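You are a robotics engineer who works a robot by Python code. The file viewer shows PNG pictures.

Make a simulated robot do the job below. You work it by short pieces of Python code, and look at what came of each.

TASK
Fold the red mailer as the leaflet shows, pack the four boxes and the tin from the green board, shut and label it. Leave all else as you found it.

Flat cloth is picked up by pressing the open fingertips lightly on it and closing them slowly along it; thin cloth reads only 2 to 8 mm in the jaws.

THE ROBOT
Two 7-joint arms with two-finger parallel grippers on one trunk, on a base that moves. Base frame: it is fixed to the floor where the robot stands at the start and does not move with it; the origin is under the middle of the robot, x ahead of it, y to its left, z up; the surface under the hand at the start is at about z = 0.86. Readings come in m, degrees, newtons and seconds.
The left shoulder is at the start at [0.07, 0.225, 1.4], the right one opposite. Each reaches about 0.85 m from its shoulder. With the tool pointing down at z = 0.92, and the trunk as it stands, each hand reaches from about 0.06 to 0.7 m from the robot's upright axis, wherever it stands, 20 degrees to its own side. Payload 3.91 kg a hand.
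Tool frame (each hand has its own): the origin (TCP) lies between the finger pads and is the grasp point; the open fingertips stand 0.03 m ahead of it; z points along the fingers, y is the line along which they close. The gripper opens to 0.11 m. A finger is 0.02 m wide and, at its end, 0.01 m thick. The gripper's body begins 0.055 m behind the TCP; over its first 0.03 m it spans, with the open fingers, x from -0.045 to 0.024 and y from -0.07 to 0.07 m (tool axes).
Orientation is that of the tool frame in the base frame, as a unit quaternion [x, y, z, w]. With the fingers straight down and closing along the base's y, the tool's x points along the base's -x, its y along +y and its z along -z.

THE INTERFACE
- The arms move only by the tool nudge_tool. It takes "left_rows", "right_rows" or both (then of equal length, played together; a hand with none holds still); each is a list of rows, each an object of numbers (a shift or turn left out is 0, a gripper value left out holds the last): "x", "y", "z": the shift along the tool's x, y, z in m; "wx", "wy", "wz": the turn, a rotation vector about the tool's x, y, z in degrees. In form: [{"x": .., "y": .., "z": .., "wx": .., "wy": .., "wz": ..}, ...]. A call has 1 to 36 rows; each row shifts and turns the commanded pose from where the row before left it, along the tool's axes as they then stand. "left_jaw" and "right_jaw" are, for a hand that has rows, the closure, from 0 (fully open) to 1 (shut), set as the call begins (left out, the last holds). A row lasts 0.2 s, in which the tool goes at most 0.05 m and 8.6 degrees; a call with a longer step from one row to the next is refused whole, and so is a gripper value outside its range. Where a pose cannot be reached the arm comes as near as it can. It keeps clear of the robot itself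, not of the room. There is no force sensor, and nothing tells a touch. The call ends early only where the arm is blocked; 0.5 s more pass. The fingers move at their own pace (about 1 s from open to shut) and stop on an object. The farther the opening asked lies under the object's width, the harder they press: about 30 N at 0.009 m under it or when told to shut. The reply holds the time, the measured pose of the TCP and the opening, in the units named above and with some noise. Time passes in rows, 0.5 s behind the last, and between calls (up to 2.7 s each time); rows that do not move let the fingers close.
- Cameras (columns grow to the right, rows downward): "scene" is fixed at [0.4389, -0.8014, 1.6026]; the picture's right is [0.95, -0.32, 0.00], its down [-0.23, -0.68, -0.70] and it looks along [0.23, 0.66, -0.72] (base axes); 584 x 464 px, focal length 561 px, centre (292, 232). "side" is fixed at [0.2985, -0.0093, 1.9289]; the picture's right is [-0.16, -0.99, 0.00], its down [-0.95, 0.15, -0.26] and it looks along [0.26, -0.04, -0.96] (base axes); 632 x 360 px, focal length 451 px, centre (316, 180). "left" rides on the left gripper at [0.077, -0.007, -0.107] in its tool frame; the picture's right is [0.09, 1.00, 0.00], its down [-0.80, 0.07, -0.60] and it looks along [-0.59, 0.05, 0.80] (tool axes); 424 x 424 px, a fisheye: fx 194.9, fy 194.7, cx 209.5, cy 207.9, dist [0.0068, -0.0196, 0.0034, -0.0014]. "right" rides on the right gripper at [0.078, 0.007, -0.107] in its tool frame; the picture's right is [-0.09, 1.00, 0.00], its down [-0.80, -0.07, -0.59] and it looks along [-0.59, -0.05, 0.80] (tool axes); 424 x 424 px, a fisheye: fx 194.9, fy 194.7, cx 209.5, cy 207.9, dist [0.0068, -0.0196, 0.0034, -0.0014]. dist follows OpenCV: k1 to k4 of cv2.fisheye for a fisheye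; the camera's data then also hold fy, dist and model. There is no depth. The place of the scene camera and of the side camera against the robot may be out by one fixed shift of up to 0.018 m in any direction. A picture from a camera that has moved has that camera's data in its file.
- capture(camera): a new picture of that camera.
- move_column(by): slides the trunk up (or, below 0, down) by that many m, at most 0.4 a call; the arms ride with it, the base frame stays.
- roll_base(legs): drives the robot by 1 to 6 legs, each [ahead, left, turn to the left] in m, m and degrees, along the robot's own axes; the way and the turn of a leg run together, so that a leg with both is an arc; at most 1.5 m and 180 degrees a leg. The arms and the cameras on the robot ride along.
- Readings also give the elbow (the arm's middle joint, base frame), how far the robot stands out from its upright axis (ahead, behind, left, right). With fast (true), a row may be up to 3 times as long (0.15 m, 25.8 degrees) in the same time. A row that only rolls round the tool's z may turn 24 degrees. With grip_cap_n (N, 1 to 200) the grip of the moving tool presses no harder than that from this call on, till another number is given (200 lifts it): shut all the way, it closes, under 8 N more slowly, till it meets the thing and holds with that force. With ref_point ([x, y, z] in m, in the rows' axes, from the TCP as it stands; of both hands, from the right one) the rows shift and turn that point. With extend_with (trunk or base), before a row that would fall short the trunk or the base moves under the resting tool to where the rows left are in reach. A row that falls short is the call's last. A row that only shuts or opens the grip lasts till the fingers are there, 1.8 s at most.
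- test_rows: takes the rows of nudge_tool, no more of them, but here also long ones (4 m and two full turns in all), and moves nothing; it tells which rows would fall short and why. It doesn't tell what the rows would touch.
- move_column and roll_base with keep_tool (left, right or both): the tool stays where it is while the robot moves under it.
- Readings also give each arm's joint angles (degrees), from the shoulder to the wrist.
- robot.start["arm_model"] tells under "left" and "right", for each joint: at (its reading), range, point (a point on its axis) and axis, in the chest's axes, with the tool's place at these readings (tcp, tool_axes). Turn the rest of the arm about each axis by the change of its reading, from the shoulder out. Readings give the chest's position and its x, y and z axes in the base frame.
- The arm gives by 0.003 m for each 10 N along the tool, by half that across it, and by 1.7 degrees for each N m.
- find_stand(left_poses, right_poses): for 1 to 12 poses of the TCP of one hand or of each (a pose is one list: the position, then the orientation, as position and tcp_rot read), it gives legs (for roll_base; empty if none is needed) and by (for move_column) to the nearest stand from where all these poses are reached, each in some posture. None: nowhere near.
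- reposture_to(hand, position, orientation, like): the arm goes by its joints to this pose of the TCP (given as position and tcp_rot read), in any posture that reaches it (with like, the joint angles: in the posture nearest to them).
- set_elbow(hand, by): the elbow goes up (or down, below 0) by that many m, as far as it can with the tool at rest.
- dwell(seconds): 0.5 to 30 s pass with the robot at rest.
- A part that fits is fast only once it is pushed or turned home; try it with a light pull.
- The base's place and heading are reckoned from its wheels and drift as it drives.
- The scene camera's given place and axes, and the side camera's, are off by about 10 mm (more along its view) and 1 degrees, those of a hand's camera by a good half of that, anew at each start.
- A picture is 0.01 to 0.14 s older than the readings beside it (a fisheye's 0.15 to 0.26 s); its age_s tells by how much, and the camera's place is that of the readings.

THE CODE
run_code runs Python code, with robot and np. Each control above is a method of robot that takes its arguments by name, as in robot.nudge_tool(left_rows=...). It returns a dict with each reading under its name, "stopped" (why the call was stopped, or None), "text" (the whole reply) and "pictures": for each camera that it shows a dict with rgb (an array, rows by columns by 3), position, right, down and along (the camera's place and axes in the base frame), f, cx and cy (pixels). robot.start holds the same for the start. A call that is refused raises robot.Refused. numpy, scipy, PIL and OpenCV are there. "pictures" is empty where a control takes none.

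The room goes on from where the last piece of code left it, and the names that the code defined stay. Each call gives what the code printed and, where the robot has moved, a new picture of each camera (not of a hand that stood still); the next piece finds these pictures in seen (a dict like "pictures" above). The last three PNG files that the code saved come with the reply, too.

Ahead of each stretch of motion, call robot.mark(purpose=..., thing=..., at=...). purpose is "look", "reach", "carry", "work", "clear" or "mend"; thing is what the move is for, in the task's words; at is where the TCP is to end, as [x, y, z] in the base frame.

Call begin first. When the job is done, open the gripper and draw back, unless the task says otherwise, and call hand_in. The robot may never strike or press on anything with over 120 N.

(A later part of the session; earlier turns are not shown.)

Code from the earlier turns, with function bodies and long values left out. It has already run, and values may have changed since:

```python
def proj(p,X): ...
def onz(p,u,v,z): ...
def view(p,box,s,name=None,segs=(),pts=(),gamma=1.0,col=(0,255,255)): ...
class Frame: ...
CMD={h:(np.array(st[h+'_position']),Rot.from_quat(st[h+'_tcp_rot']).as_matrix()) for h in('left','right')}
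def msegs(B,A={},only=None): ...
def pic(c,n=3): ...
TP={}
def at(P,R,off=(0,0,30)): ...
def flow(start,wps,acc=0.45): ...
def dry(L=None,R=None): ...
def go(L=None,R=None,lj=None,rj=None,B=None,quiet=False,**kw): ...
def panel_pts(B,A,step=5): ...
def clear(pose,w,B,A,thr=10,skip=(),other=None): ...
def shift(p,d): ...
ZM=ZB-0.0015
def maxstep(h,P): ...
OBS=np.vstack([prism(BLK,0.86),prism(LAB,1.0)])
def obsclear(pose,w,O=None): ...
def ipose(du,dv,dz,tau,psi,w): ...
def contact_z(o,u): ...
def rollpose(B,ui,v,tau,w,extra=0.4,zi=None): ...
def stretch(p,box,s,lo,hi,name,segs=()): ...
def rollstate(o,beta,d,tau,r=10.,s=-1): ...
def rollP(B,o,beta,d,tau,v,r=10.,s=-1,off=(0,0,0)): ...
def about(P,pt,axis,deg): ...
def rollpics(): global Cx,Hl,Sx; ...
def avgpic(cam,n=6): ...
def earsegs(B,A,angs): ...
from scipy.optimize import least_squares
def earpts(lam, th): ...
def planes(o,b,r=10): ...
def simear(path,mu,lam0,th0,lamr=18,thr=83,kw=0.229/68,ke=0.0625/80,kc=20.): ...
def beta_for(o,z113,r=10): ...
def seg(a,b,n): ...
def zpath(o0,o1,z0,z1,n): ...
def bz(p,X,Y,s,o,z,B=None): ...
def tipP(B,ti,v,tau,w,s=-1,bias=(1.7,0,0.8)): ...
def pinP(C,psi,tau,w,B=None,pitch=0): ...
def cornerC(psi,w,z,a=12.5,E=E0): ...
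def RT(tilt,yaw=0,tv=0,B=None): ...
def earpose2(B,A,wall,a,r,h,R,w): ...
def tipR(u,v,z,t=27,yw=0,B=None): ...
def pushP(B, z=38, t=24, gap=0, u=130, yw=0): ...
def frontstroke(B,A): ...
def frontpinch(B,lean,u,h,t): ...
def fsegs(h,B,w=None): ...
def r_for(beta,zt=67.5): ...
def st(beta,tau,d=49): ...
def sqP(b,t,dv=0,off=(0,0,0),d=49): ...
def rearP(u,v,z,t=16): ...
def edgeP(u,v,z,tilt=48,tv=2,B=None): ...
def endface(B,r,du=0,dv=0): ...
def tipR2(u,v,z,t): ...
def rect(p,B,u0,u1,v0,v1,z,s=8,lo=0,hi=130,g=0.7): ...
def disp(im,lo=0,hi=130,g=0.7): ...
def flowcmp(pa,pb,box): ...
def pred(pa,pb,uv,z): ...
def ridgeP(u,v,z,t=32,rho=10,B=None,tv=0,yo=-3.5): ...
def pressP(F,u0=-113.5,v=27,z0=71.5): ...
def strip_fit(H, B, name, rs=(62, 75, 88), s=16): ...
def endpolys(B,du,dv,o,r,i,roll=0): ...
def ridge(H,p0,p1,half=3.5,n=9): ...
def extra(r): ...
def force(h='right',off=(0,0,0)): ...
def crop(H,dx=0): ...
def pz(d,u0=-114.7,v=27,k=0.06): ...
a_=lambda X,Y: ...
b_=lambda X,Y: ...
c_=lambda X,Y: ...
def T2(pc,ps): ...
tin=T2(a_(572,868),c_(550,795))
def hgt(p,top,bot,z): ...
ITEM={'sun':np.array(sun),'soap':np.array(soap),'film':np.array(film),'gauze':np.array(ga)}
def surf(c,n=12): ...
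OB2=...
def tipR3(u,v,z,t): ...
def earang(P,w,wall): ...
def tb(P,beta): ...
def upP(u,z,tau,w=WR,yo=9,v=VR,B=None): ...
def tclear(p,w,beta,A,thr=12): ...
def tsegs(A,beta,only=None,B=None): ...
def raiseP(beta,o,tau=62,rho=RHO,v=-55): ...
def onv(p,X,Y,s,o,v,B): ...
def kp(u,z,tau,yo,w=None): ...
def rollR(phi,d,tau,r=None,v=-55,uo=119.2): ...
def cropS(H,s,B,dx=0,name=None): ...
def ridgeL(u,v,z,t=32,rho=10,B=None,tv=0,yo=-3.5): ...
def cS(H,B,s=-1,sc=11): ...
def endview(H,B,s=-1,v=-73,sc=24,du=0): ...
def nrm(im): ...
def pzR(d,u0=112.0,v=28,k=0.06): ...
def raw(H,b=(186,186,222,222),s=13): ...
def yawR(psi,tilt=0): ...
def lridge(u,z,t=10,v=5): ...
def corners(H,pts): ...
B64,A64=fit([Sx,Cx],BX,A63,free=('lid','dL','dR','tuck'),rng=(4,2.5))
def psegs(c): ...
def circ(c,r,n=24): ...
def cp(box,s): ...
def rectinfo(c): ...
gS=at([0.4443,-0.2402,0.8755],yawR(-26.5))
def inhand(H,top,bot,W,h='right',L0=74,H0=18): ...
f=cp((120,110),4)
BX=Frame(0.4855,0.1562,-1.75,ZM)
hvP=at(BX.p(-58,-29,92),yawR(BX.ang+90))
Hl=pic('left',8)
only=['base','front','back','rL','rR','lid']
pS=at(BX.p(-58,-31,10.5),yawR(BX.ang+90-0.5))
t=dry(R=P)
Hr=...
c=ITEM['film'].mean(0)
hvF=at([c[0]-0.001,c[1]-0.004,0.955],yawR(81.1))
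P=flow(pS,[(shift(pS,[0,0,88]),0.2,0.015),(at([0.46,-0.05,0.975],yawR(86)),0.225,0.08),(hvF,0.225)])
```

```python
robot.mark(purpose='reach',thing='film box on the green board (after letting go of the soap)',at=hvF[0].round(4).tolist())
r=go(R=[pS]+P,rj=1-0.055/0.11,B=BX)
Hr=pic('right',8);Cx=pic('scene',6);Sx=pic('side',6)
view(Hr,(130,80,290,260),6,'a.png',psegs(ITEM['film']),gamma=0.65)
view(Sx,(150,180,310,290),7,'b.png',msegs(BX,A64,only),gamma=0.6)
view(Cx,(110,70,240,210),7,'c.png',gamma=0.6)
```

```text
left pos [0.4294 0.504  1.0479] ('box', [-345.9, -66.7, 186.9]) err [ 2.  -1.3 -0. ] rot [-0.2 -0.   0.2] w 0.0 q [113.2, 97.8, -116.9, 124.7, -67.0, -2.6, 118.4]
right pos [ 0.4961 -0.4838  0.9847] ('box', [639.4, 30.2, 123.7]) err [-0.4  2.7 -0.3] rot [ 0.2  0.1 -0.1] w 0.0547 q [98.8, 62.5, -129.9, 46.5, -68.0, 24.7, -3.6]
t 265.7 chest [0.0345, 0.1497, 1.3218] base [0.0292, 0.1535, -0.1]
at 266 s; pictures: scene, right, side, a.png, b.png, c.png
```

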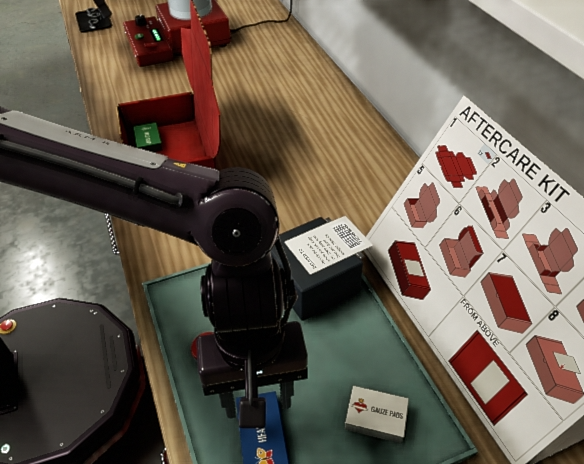

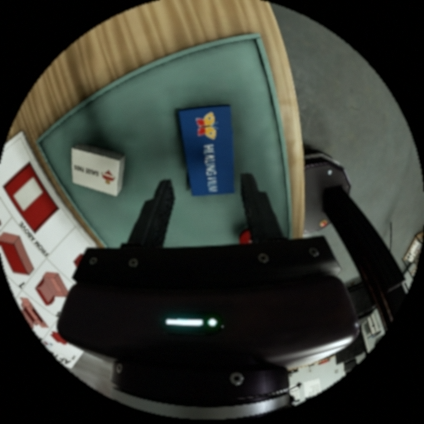

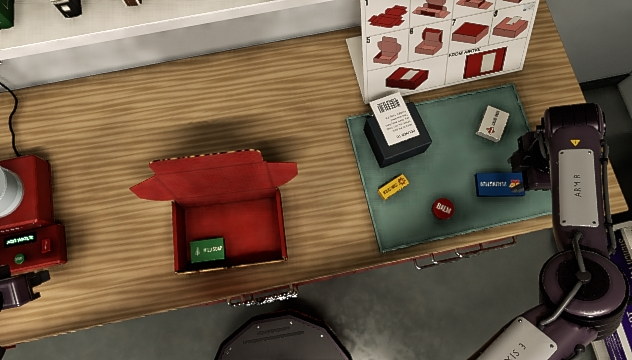

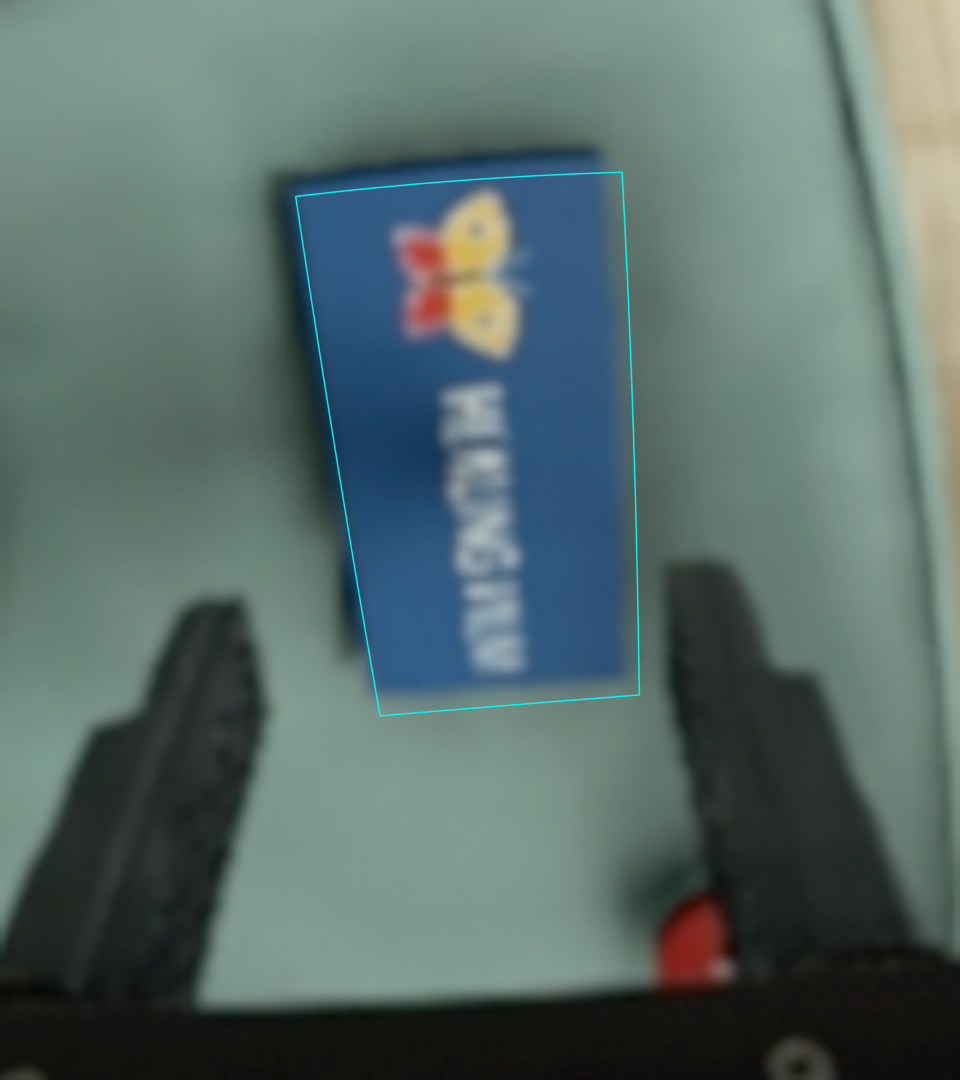

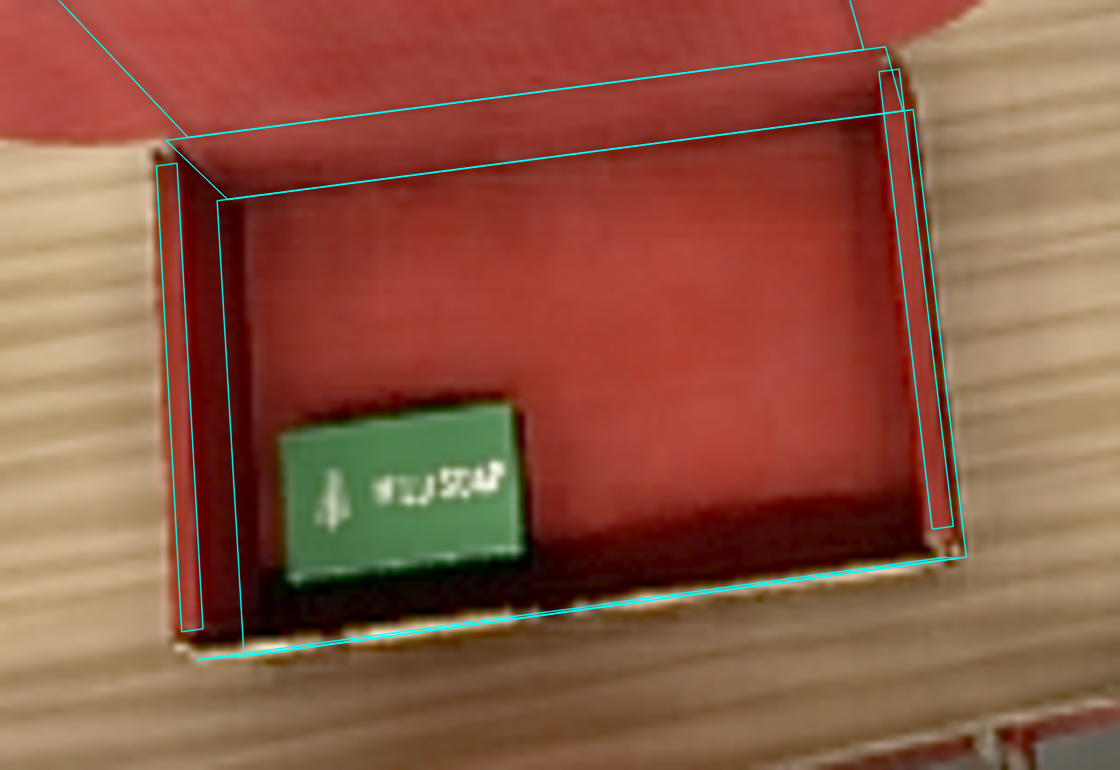

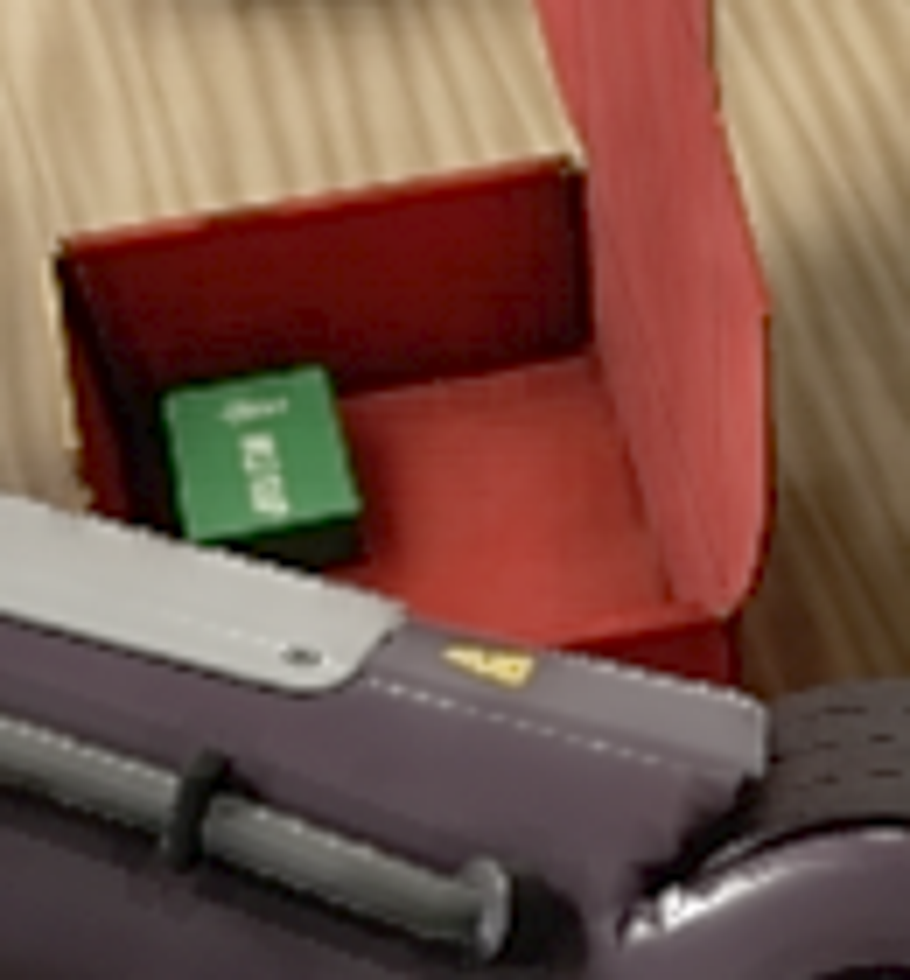

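```python
f=cp((130,80),6); fc=[f(287,181),f(603,154),f(625,680),f(372,693)]
for z in(0.877,0.881,0.885): print(z,rectinfo([onz(Hr,*q,z) for q in fc]))
HrF=Hr
view(Hr,(60,135,140,205),12,'a.png',psegs(ITEM['gauze']),gamma=0.7)
print([BX.inv(onz(Sx,*cp((150,180),7)(*q),ZM+0.021)).round(1).tolist() for q in((278,435),(513,400),(526,552),(288,584))])
```

```text
0.877 (array([ 0.4967, -0.4813,  0.877 ]), array([ 56.2, 111.7,  55.3, 111. ]), np.float64(81.2))
0.881 (array([ 0.4962, -0.4828,  0.881 ]), array([ 55.1, 109.6,  54.3, 108.9]), np.float64(81.2))
0.885 (array([ 0.4958, -0.4842,  0.885 ]), array([ 54.1, 107.5,  53.2, 106.8]), np.float64(81.2))
[[-97.2, -9.4, 21.0], [-20.9, -8.3, 21.0], [-20.8, -57.6, 21.0], [-97.0, -57.5, 21.0]]
at 266 s; pictures: a.png
```

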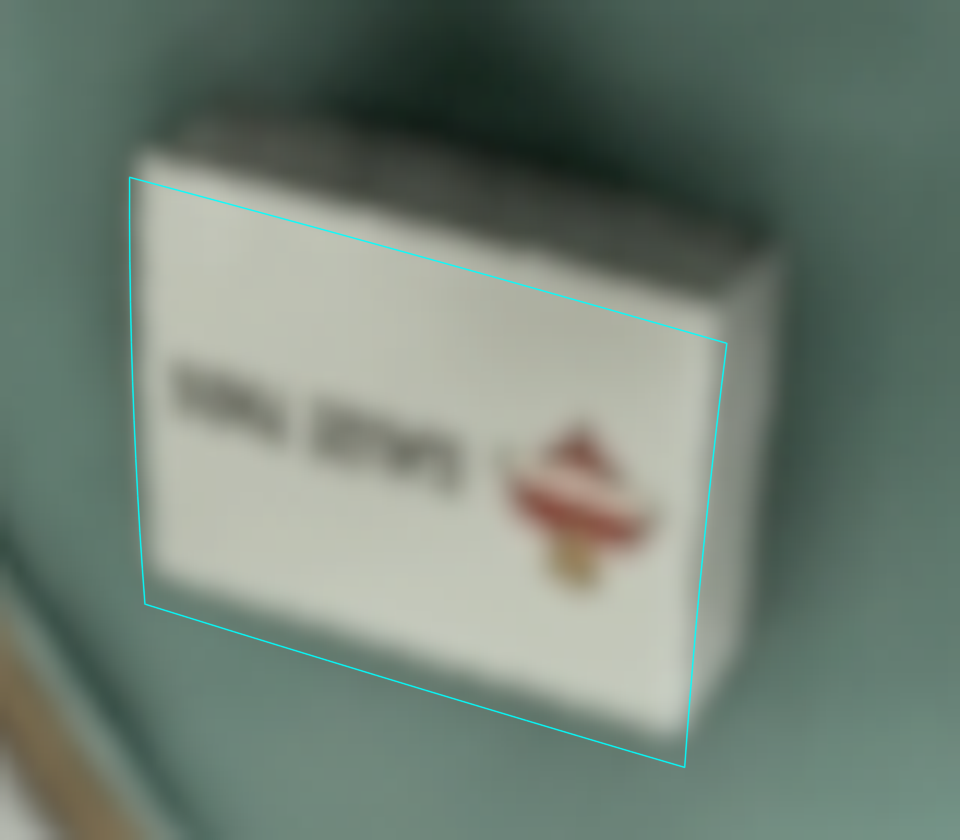

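```python
gF=at([0.4955,-0.4826,0.8712],yawR(81.2))
P=flow(CMD['right'],[(shift(gF,[0,0,45]),0.07,0.0),(gF,0.12)])
t=dry(R=P); print(t,len(P),[round(p[0][2]-0.03,3) for p in P])
if 'every row' in t:
    robot.mark(purpose='reach',thing='film box',at=gF[0].round(4).tolist())
    r=go(R=P,rj=1-0.078/0.11,B=BX)
    r=go(R=[gF],rj=1.0,grip_cap_n=14,B=BX)
    Hr=pic('right',6)
    view(Hr,(130,80,290,260),6,'a.png',gamma=0.6)
```

```text
every row is in reach 6 [np.float64(0.944), np.float64(0.932), np.float64(0.92), np.float64(0.904), np.float64(0.883), np.float64(0.871)]
left pos [0.4293 0.5041 1.0478] ('box', [-346.0, -66.8, 186.8]) err [ 1.9 -1.4 -0.1] rot [-0.2 -0.   0.2] w 0.0 q [113.5, 97.9, -116.5, 124.9, -67.6, -2.3, 118.6]
right pos [ 0.4954 -0.4824  0.9008] ('box', [638.0, 29.4, 39.8]) err [-0.2 -0.1 -0.4] rot [ 0.2  0.2 -0.2] w 0.0779 q [80.7, 56.9, -122.1, 36.6, -59.2, 27.5, -2.1]
t 267.5 chest [0.0361, 0.1514, 1.3189] base [0.0292, 0.1534, -0.1]
left pos [0.4295 0.5041 1.0478] ('box', [-346.0, -66.6, 186.8]) err [ 1.9 -1.2 -0.1] rot [-0.2 -0.   0.2] w 0.0 q [113.5, 97.8, -116.5, 124.8, -67.6, -2.3, 118.6]
right pos [ 0.4961 -0.4822  0.9012] ('box', [637.8, 30.0, 40.2]) err [-0.4  0.5 -0. ] rot [-0.2  0.3 -0.2] w 0.0542 q [80.5, 56.2, -122.4, 35.4, -59.5, 28.5, -2.5]
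t 269.3 chest [0.0362, 0.1513, 1.3189] base [0.0292, 0.1534, -0.1]
at 269 s; pictures: scene, right, side, a.png
```

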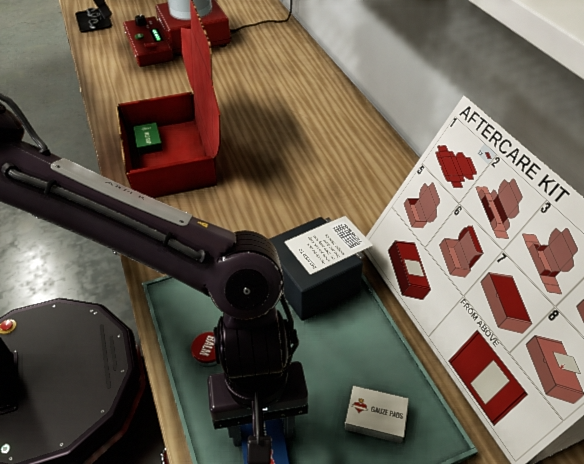

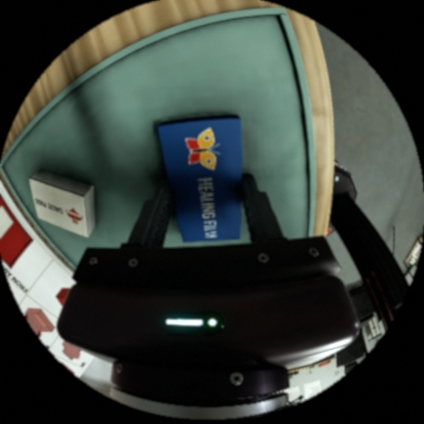

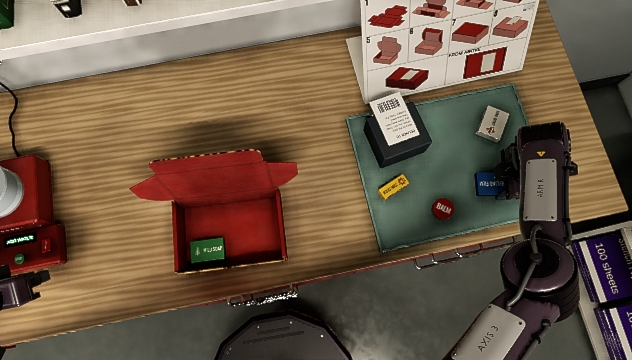

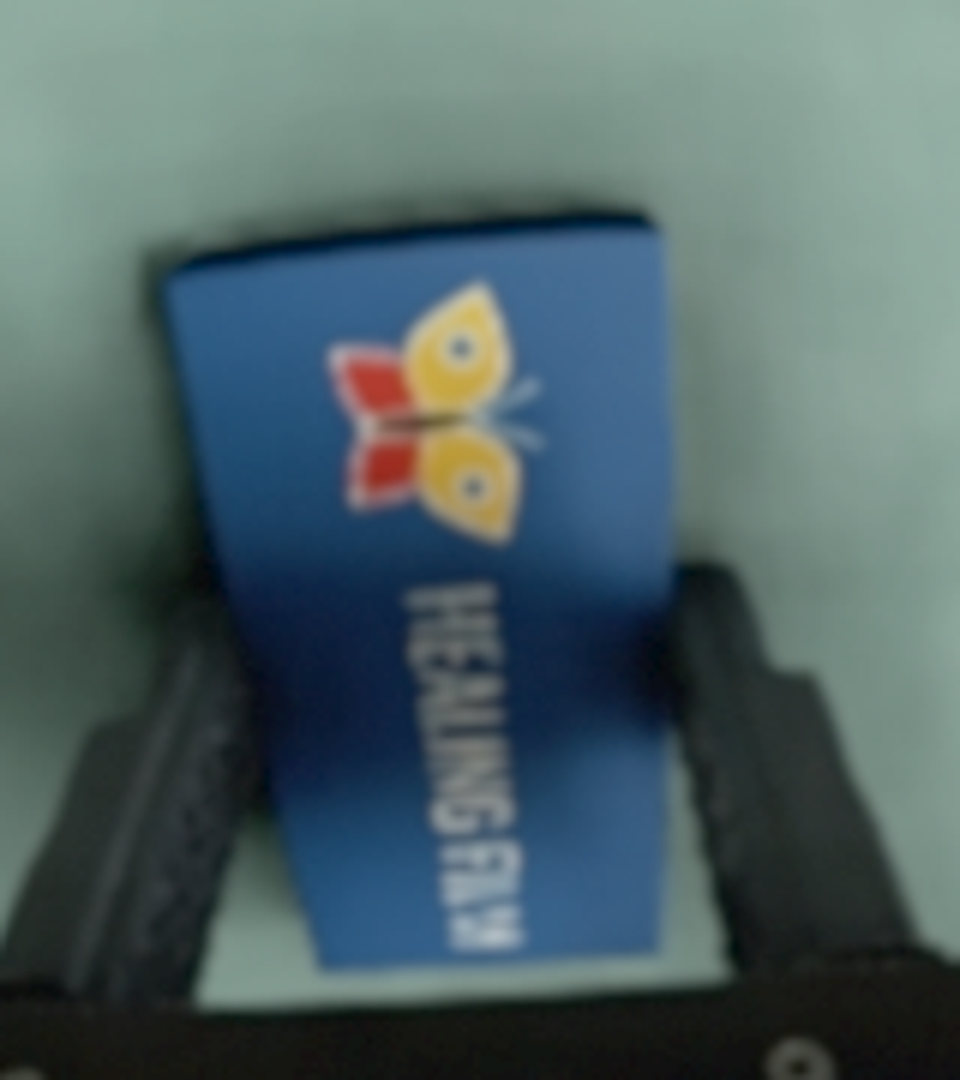

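```python
f=cp((130,80),6)
xs=inhand(Hr,[f(166,278),f(662,230),f(660,953),f(320,972)],[f(190,258),f(643,213)],55.2,L0=109,H0=16)
pF=at(BX.p(41.5+xs[0],-29,8),yawR(BX.ang+90-xs[5]*0.5))
P=flow(CMD['right'],[(shift(gF,[-3,8,60]),0.16,0.03),(at([0.47,-0.12,0.965],yawR(85)),0.225,0.08),(shift(pF,[0,0,102]),0.225,0.018),(shift(pF,[0,0,18]),0.15,0),(pF,0.06)])
def itempts(p,L,W,below,Hh):
    c=p[0]+p[1][:,2]*0.03; f_=-p[1][:,0]; f_=f_*[1,1,0]; f_/=np.linalg.norm(f_); l_=np.array([-f_[1],f_[0],0])
    return np.array([c+(f_*a*L/2+l_*b*W/2+np.array([0,0,-below]))/1000 for a in np.linspace(-1,1,23) for b in np.linspace(-1,1,9)])
WALLS=np.vstack([v for k,v in panel_pts(BX,A64).items() if k!='base' and not k.startswith('slot')])
from scipy.spatial import cKDTree
KT=cKDTree(WALLS); KO=cKDTree(OB2)
for i,p in enumerate(P):
    q=itempts(p,109,55,7,16); print(i,BX.inv(p[0]+p[1][:,2]*0.03).round(0).tolist(),clear(p,0.055,BX,A64,8),round(KT.query(q)[0].min()*1000),round(KO.query(q)[0].min()*1000))
print(maxstep('right',P),dry(R=P))
```

```text
ahead 1.2 left -1.2 top over tips 6.0 length 111.4 height 12.0 yaw -0.3 res 0.42 | bottom z 0.8652
0 [636.0, 29.0, 27.0] {} 435 4
1 [629.0, 27.0, 57.0] {} 422 26
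2 [594.0, 23.0, 74.0] {} 385 42
3 [550.0, 19.0, 78.0] {} 342 45
4 [506.0, 15.0, 82.0] {} 298 49
5 [463.0, 10.0, 86.0] {} 255 50
6 [419.0, 6.0, 90.0] {} 213 54
7 [375.0, 2.0, 95.0] {} 172 59
8 [331.0, -2.0, 99.0] {} 134 63
9 [287.0, -6.0, 102.0] {} 101 69
10 [243.0, -10.0, 104.0] {} 75 85
11 [199.0, -14.0, 106.0] {} 40 106
12 [155.0, -18.0, 107.0] {} 32 138
13 [111.0, -23.0, 108.0] {} 33 176
14 [67.0, -27.0, 109.0] {} 34 216
15 [43.0, -29.0, 90.0] {} 21 233
16 [43.0, -29.0, 61.0] {} 14 226
17 [43.0, -29.0, 33.0] {} 14 223
18 [43.0, -29.0, 19.0] {} 14 222
19 [43.0, -29.0, 8.0] {} 14 223
(np.float64(0.044), np.float64(0.6)) every row is in reach
at 269 s; pictures: scene, side
```

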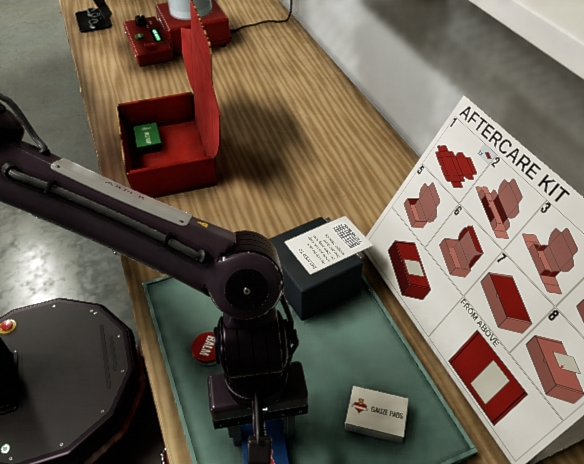

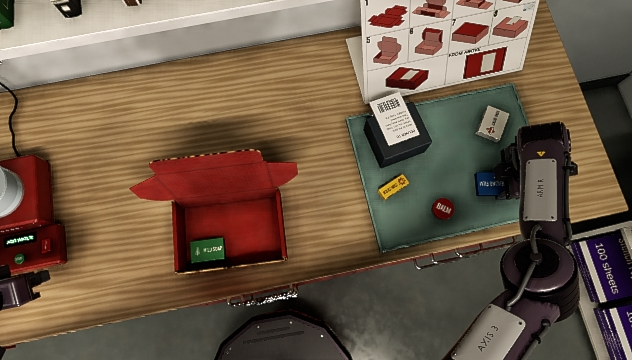

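```python
P=flow(CMD['right'],[(shift(gF,[-3,8,60]),0.14,0.03),(at([0.47,-0.12,0.965],yawR(85)),0.225,0.08),(shift(pF,[0,-45,102]),0.225,0.0),(shift(pF,[0,0,102]),0.13,0.015),(shift(pF,[0,0,75]),0.1,0),(shift(pF,[0,0,16]),0.16,0),(pF,0.06)])
print([BX.inv(p[0]+p[1][:,2]*0.03).round(0).tolist() for p in P[-9:]])
t=dry(R=P); print(t,len(P))
if 'every row' in t:
    robot.mark(purpose='carry',thing='film box',at=pF[0].round(4).tolist())
    r=go(R=P,B=BX); print(force())
    Hr=pic('right',6); view(Hr,(60,0,360,270),3.8,'a.png',msegs(BX,A64,only),gamma=0.45)
    Cx=pic('scene',4); view(Cx,(110,70,240,210),7,'b.png',gamma=0.6)
```

```text
[[132.0, -23.0, 109.0], [95.0, -27.0, 110.0], [69.0, -28.0, 110.0], [46.0, -29.0, 106.0], [43.0, -29.0, 87.0], [43.0, -29.0, 63.0], [43.0, -29.0, 34.0], [43.0, -29.0, 18.0], [43.0, -29.0, 8.0]]
every row is in reach 22
left pos [0.43   0.5058 1.0464] ('box', [-347.7, -66.2, 185.4]) err [ 0.2 -0.7 -1.5] rot [-0.1 -0.2  0.2] w 0.0 q [115.0, 97.9, -118.2, 124.9, -67.5, -2.7, 118.6]
right pos [0.4566 0.113  0.8993] ('box', [44.0, -27.6, 38.3]) err [1.4 1.4 0.3] rot [-0.1  0.2 -0.1] w 0.0542 q [87.8, 14.8, -117.4, 93.5, -62.0, -3.8, 79.9]
t 274.8 chest [0.0356, 0.1531, 1.3201] base [0.0292, 0.1535, -0.1]
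along 1 N, across by twist 4 N, across defl 2.0 mm
at 275 s; pictures: scene, right, side, a.png, b.png
```

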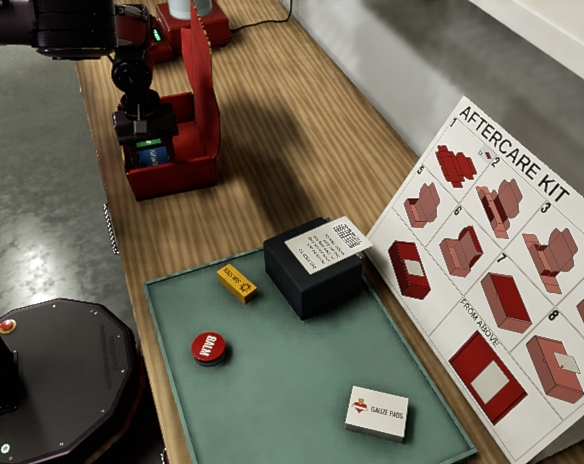

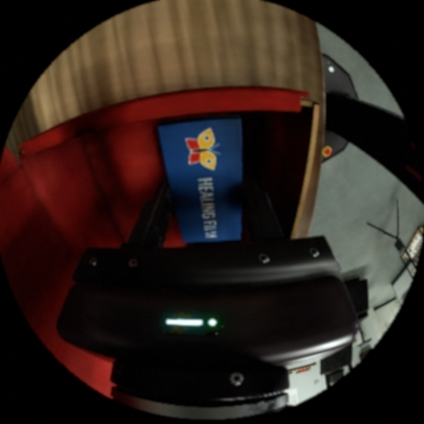

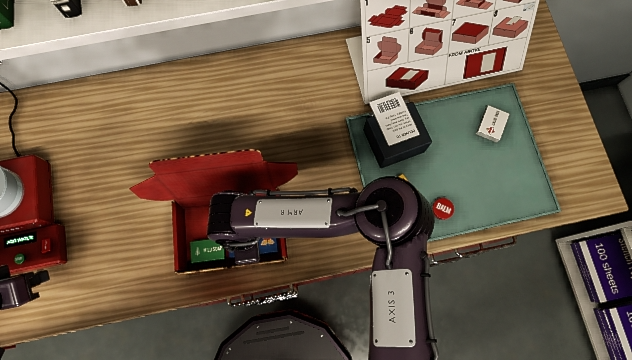

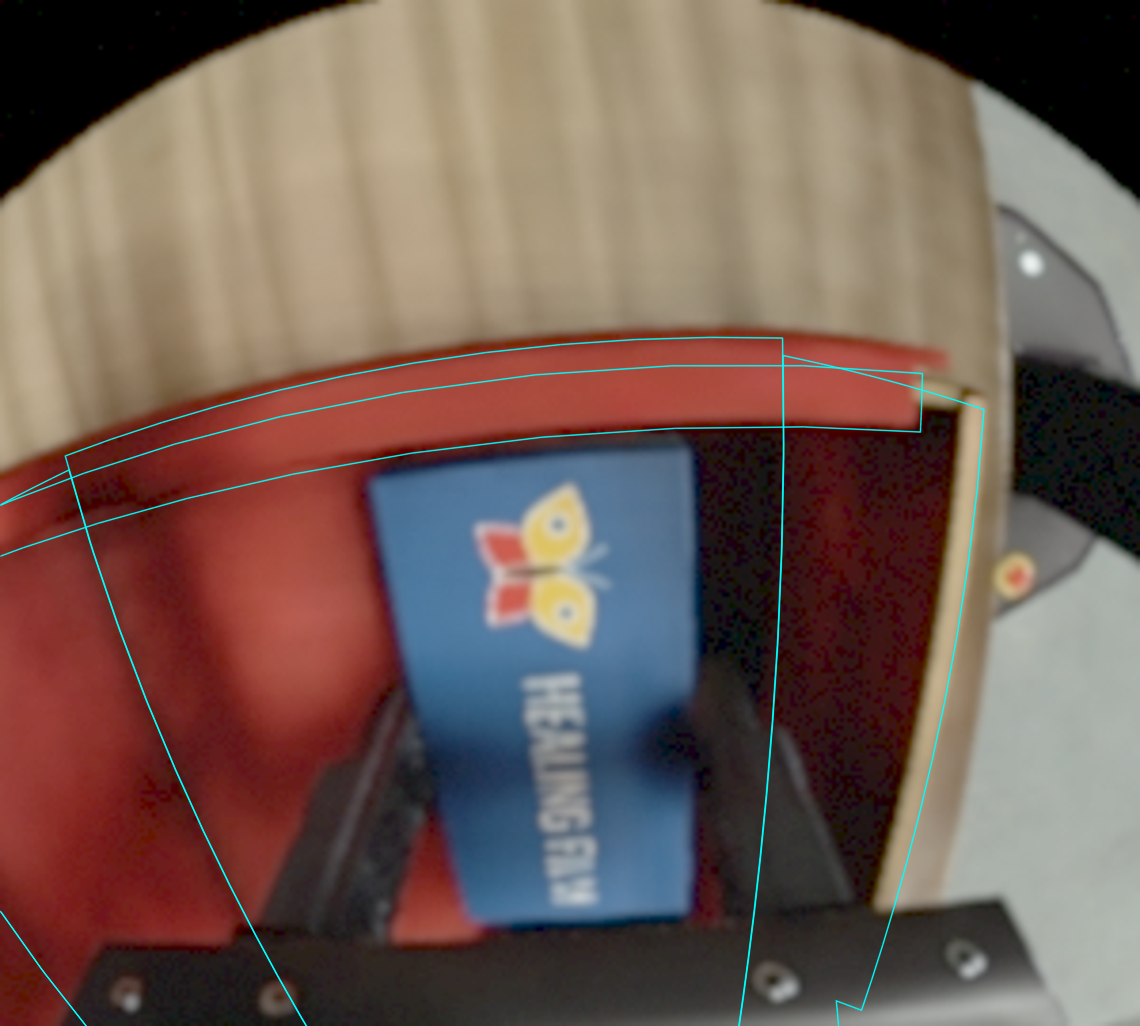

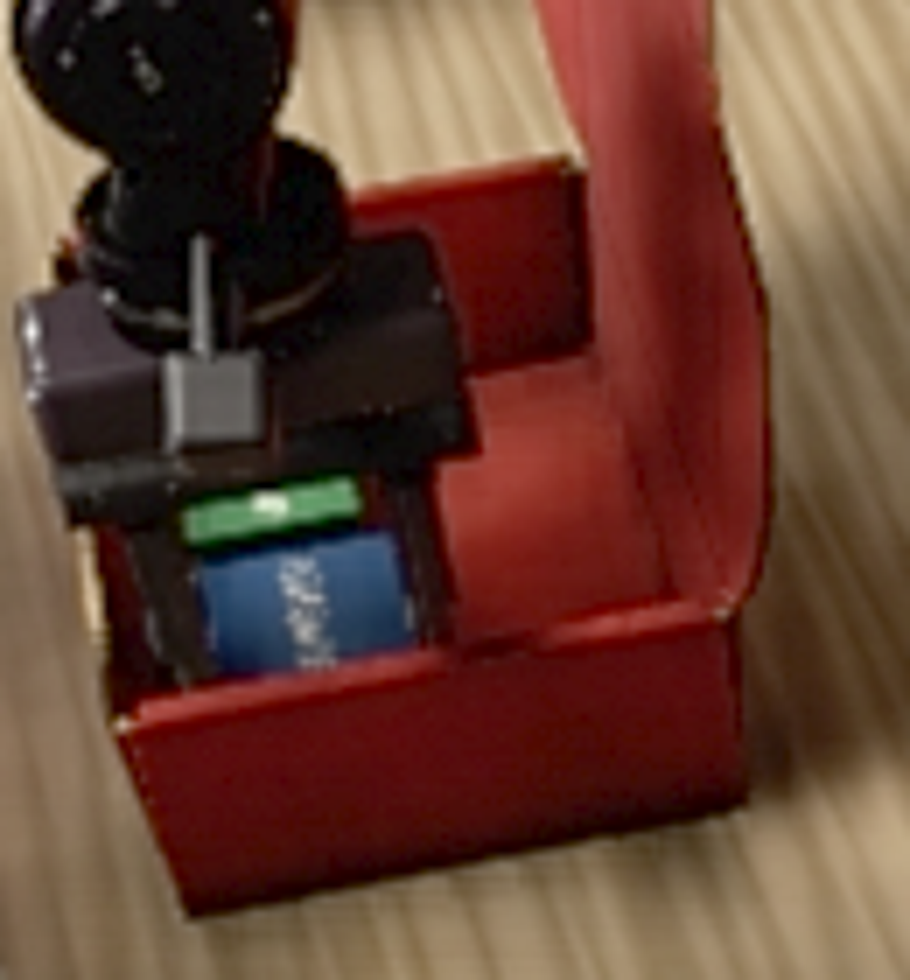

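```python
c=ITEM['sun'].mean(0)+[-0.001,-0.003,0]
Rs=yawR(114.3,8); gSun=at([c[0],c[1],0.875],Rs)
hvU=(gSun[0]+[-0.003,-0.004,0.068],Rs)
P=flow(pF,[(shift(pF,[0,0,92]),0.2,0.015),(at([0.485,-0.08,0.972],yawR(102,4)),0.225,0.06),(hvU,0.2)])
for i,p in enumerate(P+[gSun]): print(i,BX.inv(p[0]+p[1][:,2]*0.03).round(0).tolist(),clear(p,0.0615,BX,A64,10),obsclear(p,0.0615,OB2))
print(obsclear(gSun,0.046,OBS))
Q=at(BX.p(-78,33,12),yawR(BX.ang,8)); print(clear(Q,0.033,BX,A64,12),clear(shift(Q,[0,0,80]),0.033,BX,A64,12))
t=dry(R=P+[gSun,shift(Q,[0,0,90]),Q]); print(t)
if 'every row' in t:
    robot.mark(purpose='reach',thing='sun stick box on the green board (after letting go of the film box)',at=hvU[0].round(4).tolist())
    r=go(R=[pF]+P,rj=1-0.0615/0.11,B=BX)
    Hr=pic('right',8);Cx=pic('scene',6);Sx=pic('side',6)
    view(Hr,(150,100,270,230),8,'a.png',psegs(ITEM['sun']),gamma=0.6)
    view(Sx,(150,180,310,290),7,'b.png',msegs(BX,A64,only),gamma=0.6)
```

```text
0 [43.0, -29.0, 24.0] {'tip/front': 9.3, 'fing/front': 6.3} (219, 'cam')
1 [43.0, -29.0, 55.0] {} (240, 'cam')
2 [44.0, -29.0, 93.0] {} (267, 'cam')
3 [81.0, -22.0, 102.0] {} (244, 'tip')
4 [122.0, -14.0, 105.0] {} (207, 'tip')
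5 [164.0, -7.0, 107.0] {} (170, 'tip')
6 [204.0, 1.0, 108.0] {} (137, 'tip')
7 [243.0, 10.0, 107.0] {} (109, 'tip')
8 [280.0, 20.0, 103.0] {} (89, 'tip')
9 [316.0, 30.0, 96.0] {} (67, 'tip')
10 [351.0, 40.0, 90.0] {} (35, 'tip')
11 [379.0, 48.0, 84.0] {} (22, 'tip')
12 [391.0, 52.0, 82.0] {} (20, 'tip')
13 [387.0, 55.0, 14.0] {} (5, 'tip')
(16, 'body')
{'tip/base': 10.6, 'tip/eBL': 11.0, 'fing/eBL': 6.0, 'fing/oL': 9.5, 'fing/rL': 3.0, 'tip/iL': 8.0, 'fing/iL': 3.0, 'tip/table': 10.9} {}
every row is in reach
left pos [0.4297 0.5051 1.0479] ('box', [-347.0, -66.5, 186.9]) err [ 0.9 -1.   0. ] rot [-0.  -0.   0.1] w 0.0 q [115.0, 98.0, -118.1, 124.8, -67.7, -2.5, 118.5]
right pos [ 0.5279 -0.2412  0.9722] ('box', [395.9, 54.5, 111.2]) err [ 0.8  0.7 -0.5] rot [-0.1  0.2 -0. ] w 0.0617 q [102.1, 57.5, -125.2, 80.5, -66.3, 18.5, -1.1]
t 279.0 chest [0.0358, 0.1513, 1.3198] base [0.0292, 0.1534, -0.1]
at 279 s; pictures: scene, right, side, a.png, b.png
```

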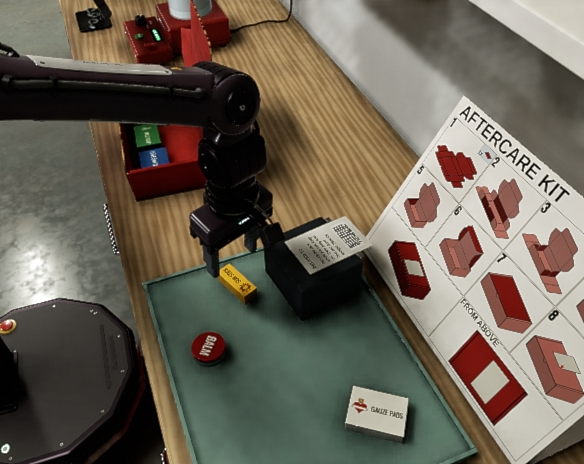

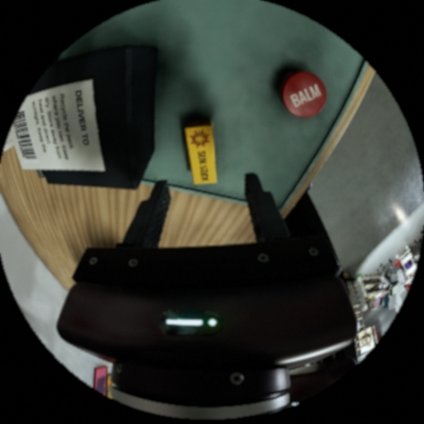

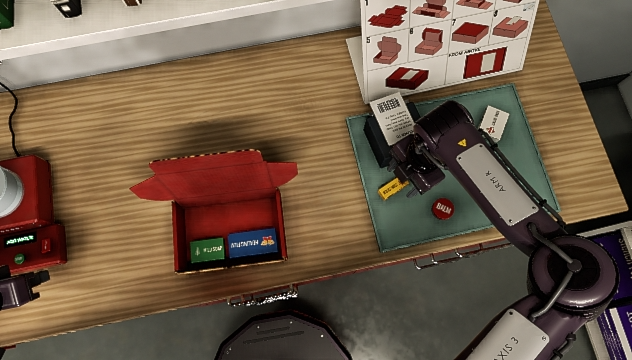

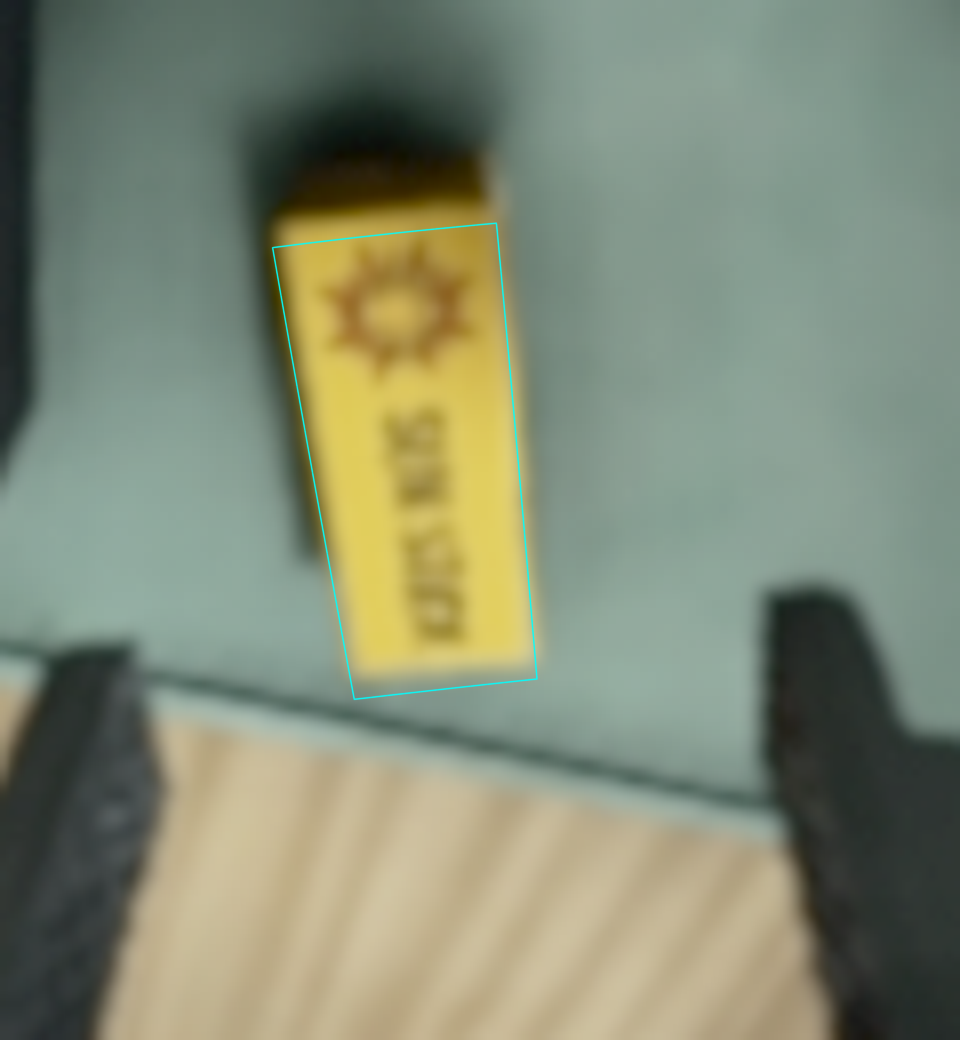

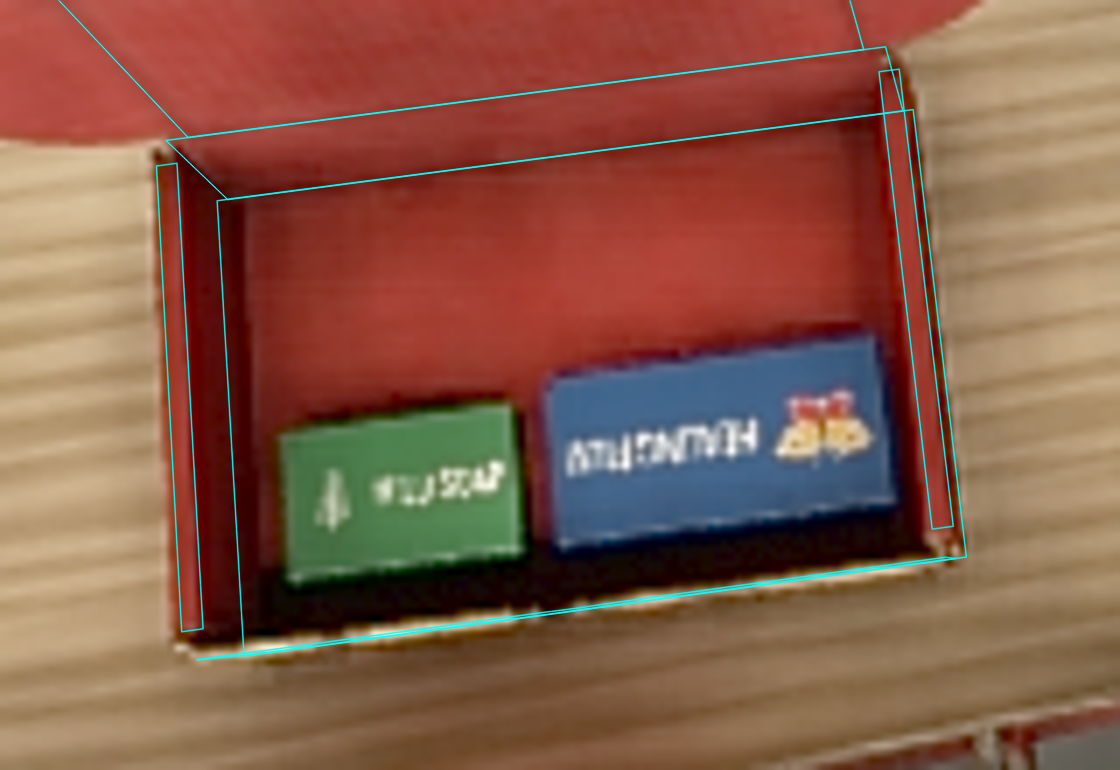

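```python
HrU=pic('right',16)
f=cp((150,100),8); uc=[f(272,218),f(499,197),f(541,662),f(355,680)]
for z in(0.882,0.886,0.890): print(z,rectinfo([onz(HrU,*q,z) for q in uc]))
print([BX.inv(onz(Sx,*cp((150,180),7)(*q),ZM+0.014)).round(1).tolist() for q in((546,378),(878,332),(897,505),(556,550))])
view(HrU,(0,35,170,200),7,'a.png',gamma=0.55)
view(HrU,(270,60,340,130),12,'b.png',circ(tin,0.0265),gamma=0.6)
```

```text
0.882 (array([ 0.5289, -0.228 ,  0.882 ]), array([28. , 73.1, 28. , 74.1]), np.float64(114.4))
0.886 (array([ 0.5295, -0.2302,  0.886 ]), array([27.4, 71.5, 27.4, 72.5]), np.float64(114.4))
0.89 (array([ 0.5301, -0.2325,  0.89  ]), array([26.8, 69.9, 26.8, 70.9]), np.float64(114.4))
[[-10.9, -1.3, 14.0], [98.6, -0.8, 14.0], [98.4, -57.9, 14.0], [-12.4, -57.5, 14.0]]
at 279 s; pictures: a.png, b.png
```

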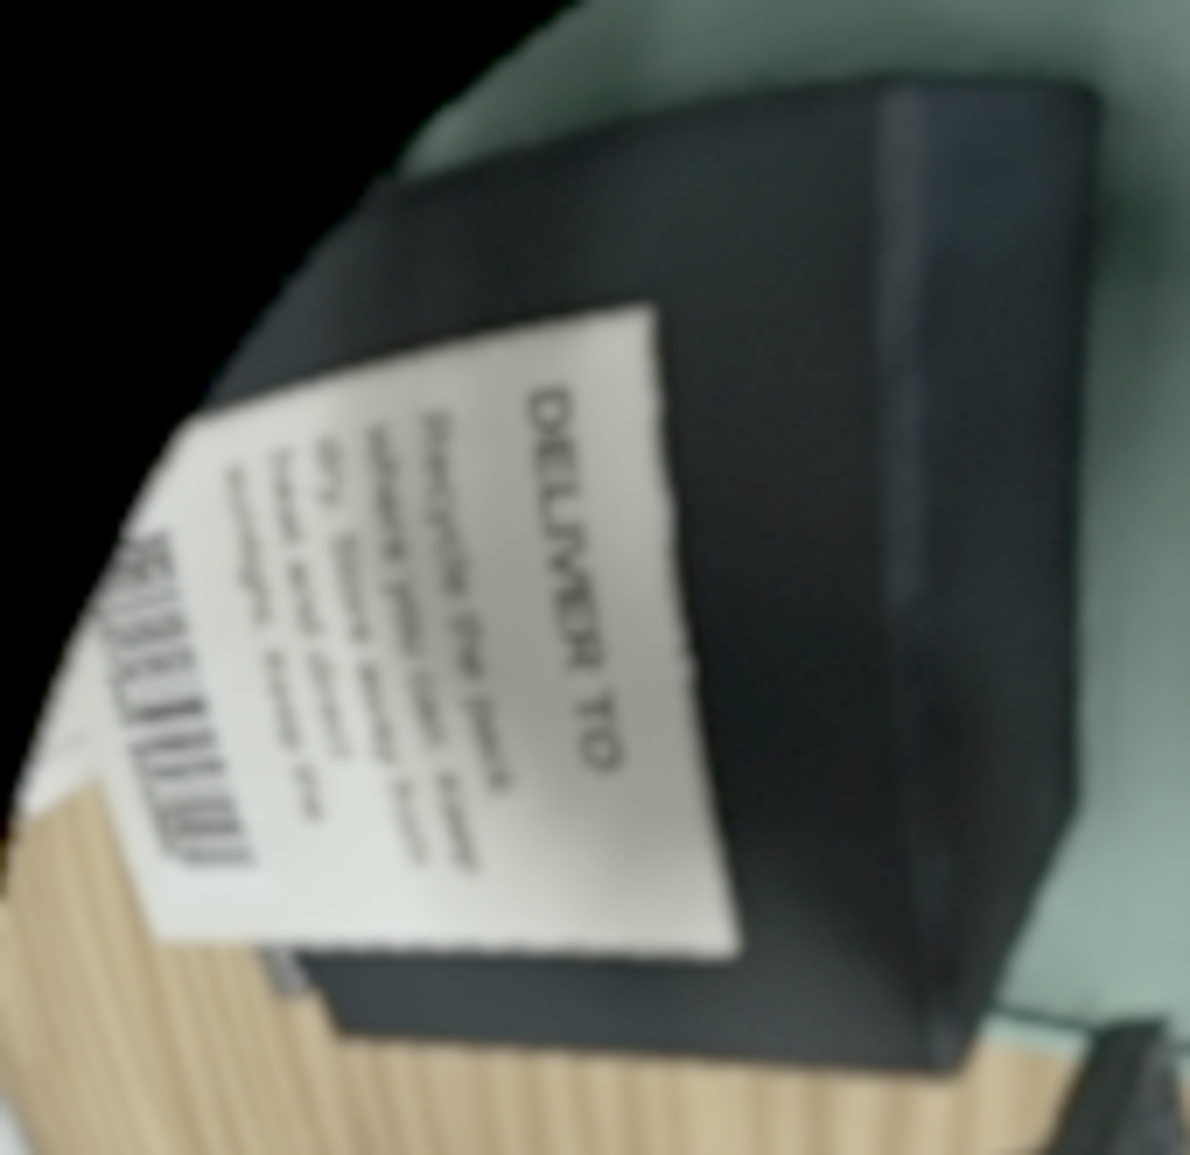

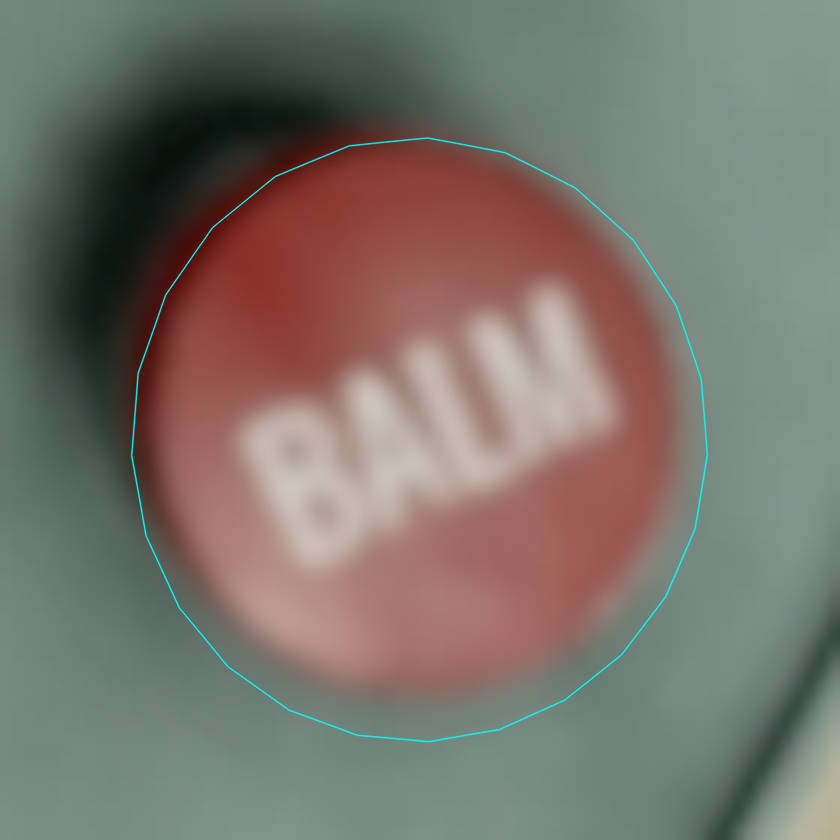

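```python
gSun=at([0.5293,-0.2312,0.8745],yawR(114.4,8))
P=flow(CMD['right'],[(shift(gSun,[-1,-1,30]),0.1,0.0),(gSun,0.1)])
t=dry(R=P); print(t,len(P),[obsclear(p,0.0615,OBS) for p in P])
if 'every row' in t:
    robot.mark(purpose='reach',thing='sun stick box',at=gSun[0].round(4).tolist())
    r=go(R=P,rj=1-0.046/0.11,B=BX)
    HrU2=pic('right',16)
    r=go(R=[gSun],rj=1.0,grip_cap_n=12,B=BX)
    Hr=pic('right',6)
    view(Hr,(150,100,270,250),7,'a.png',gamma=0.6)
    view(HrU2,(0,35,170,240),5.5,'b.png',gamma=0.5)
```

```text
every row is in reach 4 [(16, 'fing'), (11, 'fing'), (10, 'fing'), (9, 'carr')]
left pos [0.4299 0.5051 1.0478] ('box', [-347.0, -66.2, 186.8]) err [ 0.9 -0.8 -0.1] rot [-0.  -0.   0.1] w 0.0 q [115.1, 98.0, -118.1, 124.8, -67.7, -2.5, 118.5]
right pos [ 0.5338 -0.2341  0.9032] ('box', [388.7, 60.2, 42.2]) err [-1.   2.7 -1. ] rot [-0.2  0.  -0.1] w 0.0458 q [91.6, 52.7, -124.7, 74.0, -57.9, 17.7, -0.6]
t 280.2 chest [0.0362, 0.1514, 1.3198] base [0.0292, 0.1534, -0.1]
left pos [0.4299 0.5052 1.0478] ('box', [-347.1, -66.2, 186.8]) err [ 0.8 -0.8 -0.1] rot [-0.  -0.   0.1] w 0.0 q [115.1, 98.0, -118.1, 124.8, -67.7, -2.5, 118.5]
right pos [ 0.534  -0.2351  0.9031] ('box', [389.6, 60.4, 42.1]) err [ 0.   3.  -1.1] rot [-0.1 -0.2  0. ] w 0.0251 q [91.7, 52.7, -124.6, 74.1, -58.0, 17.4, -0.6]
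t 281.8 chest [0.036, 0.1514, 1.3198] base [0.0292, 0.1534, -0.1]
at 282 s; pictures: scene, right, side, a.png, b.png
```

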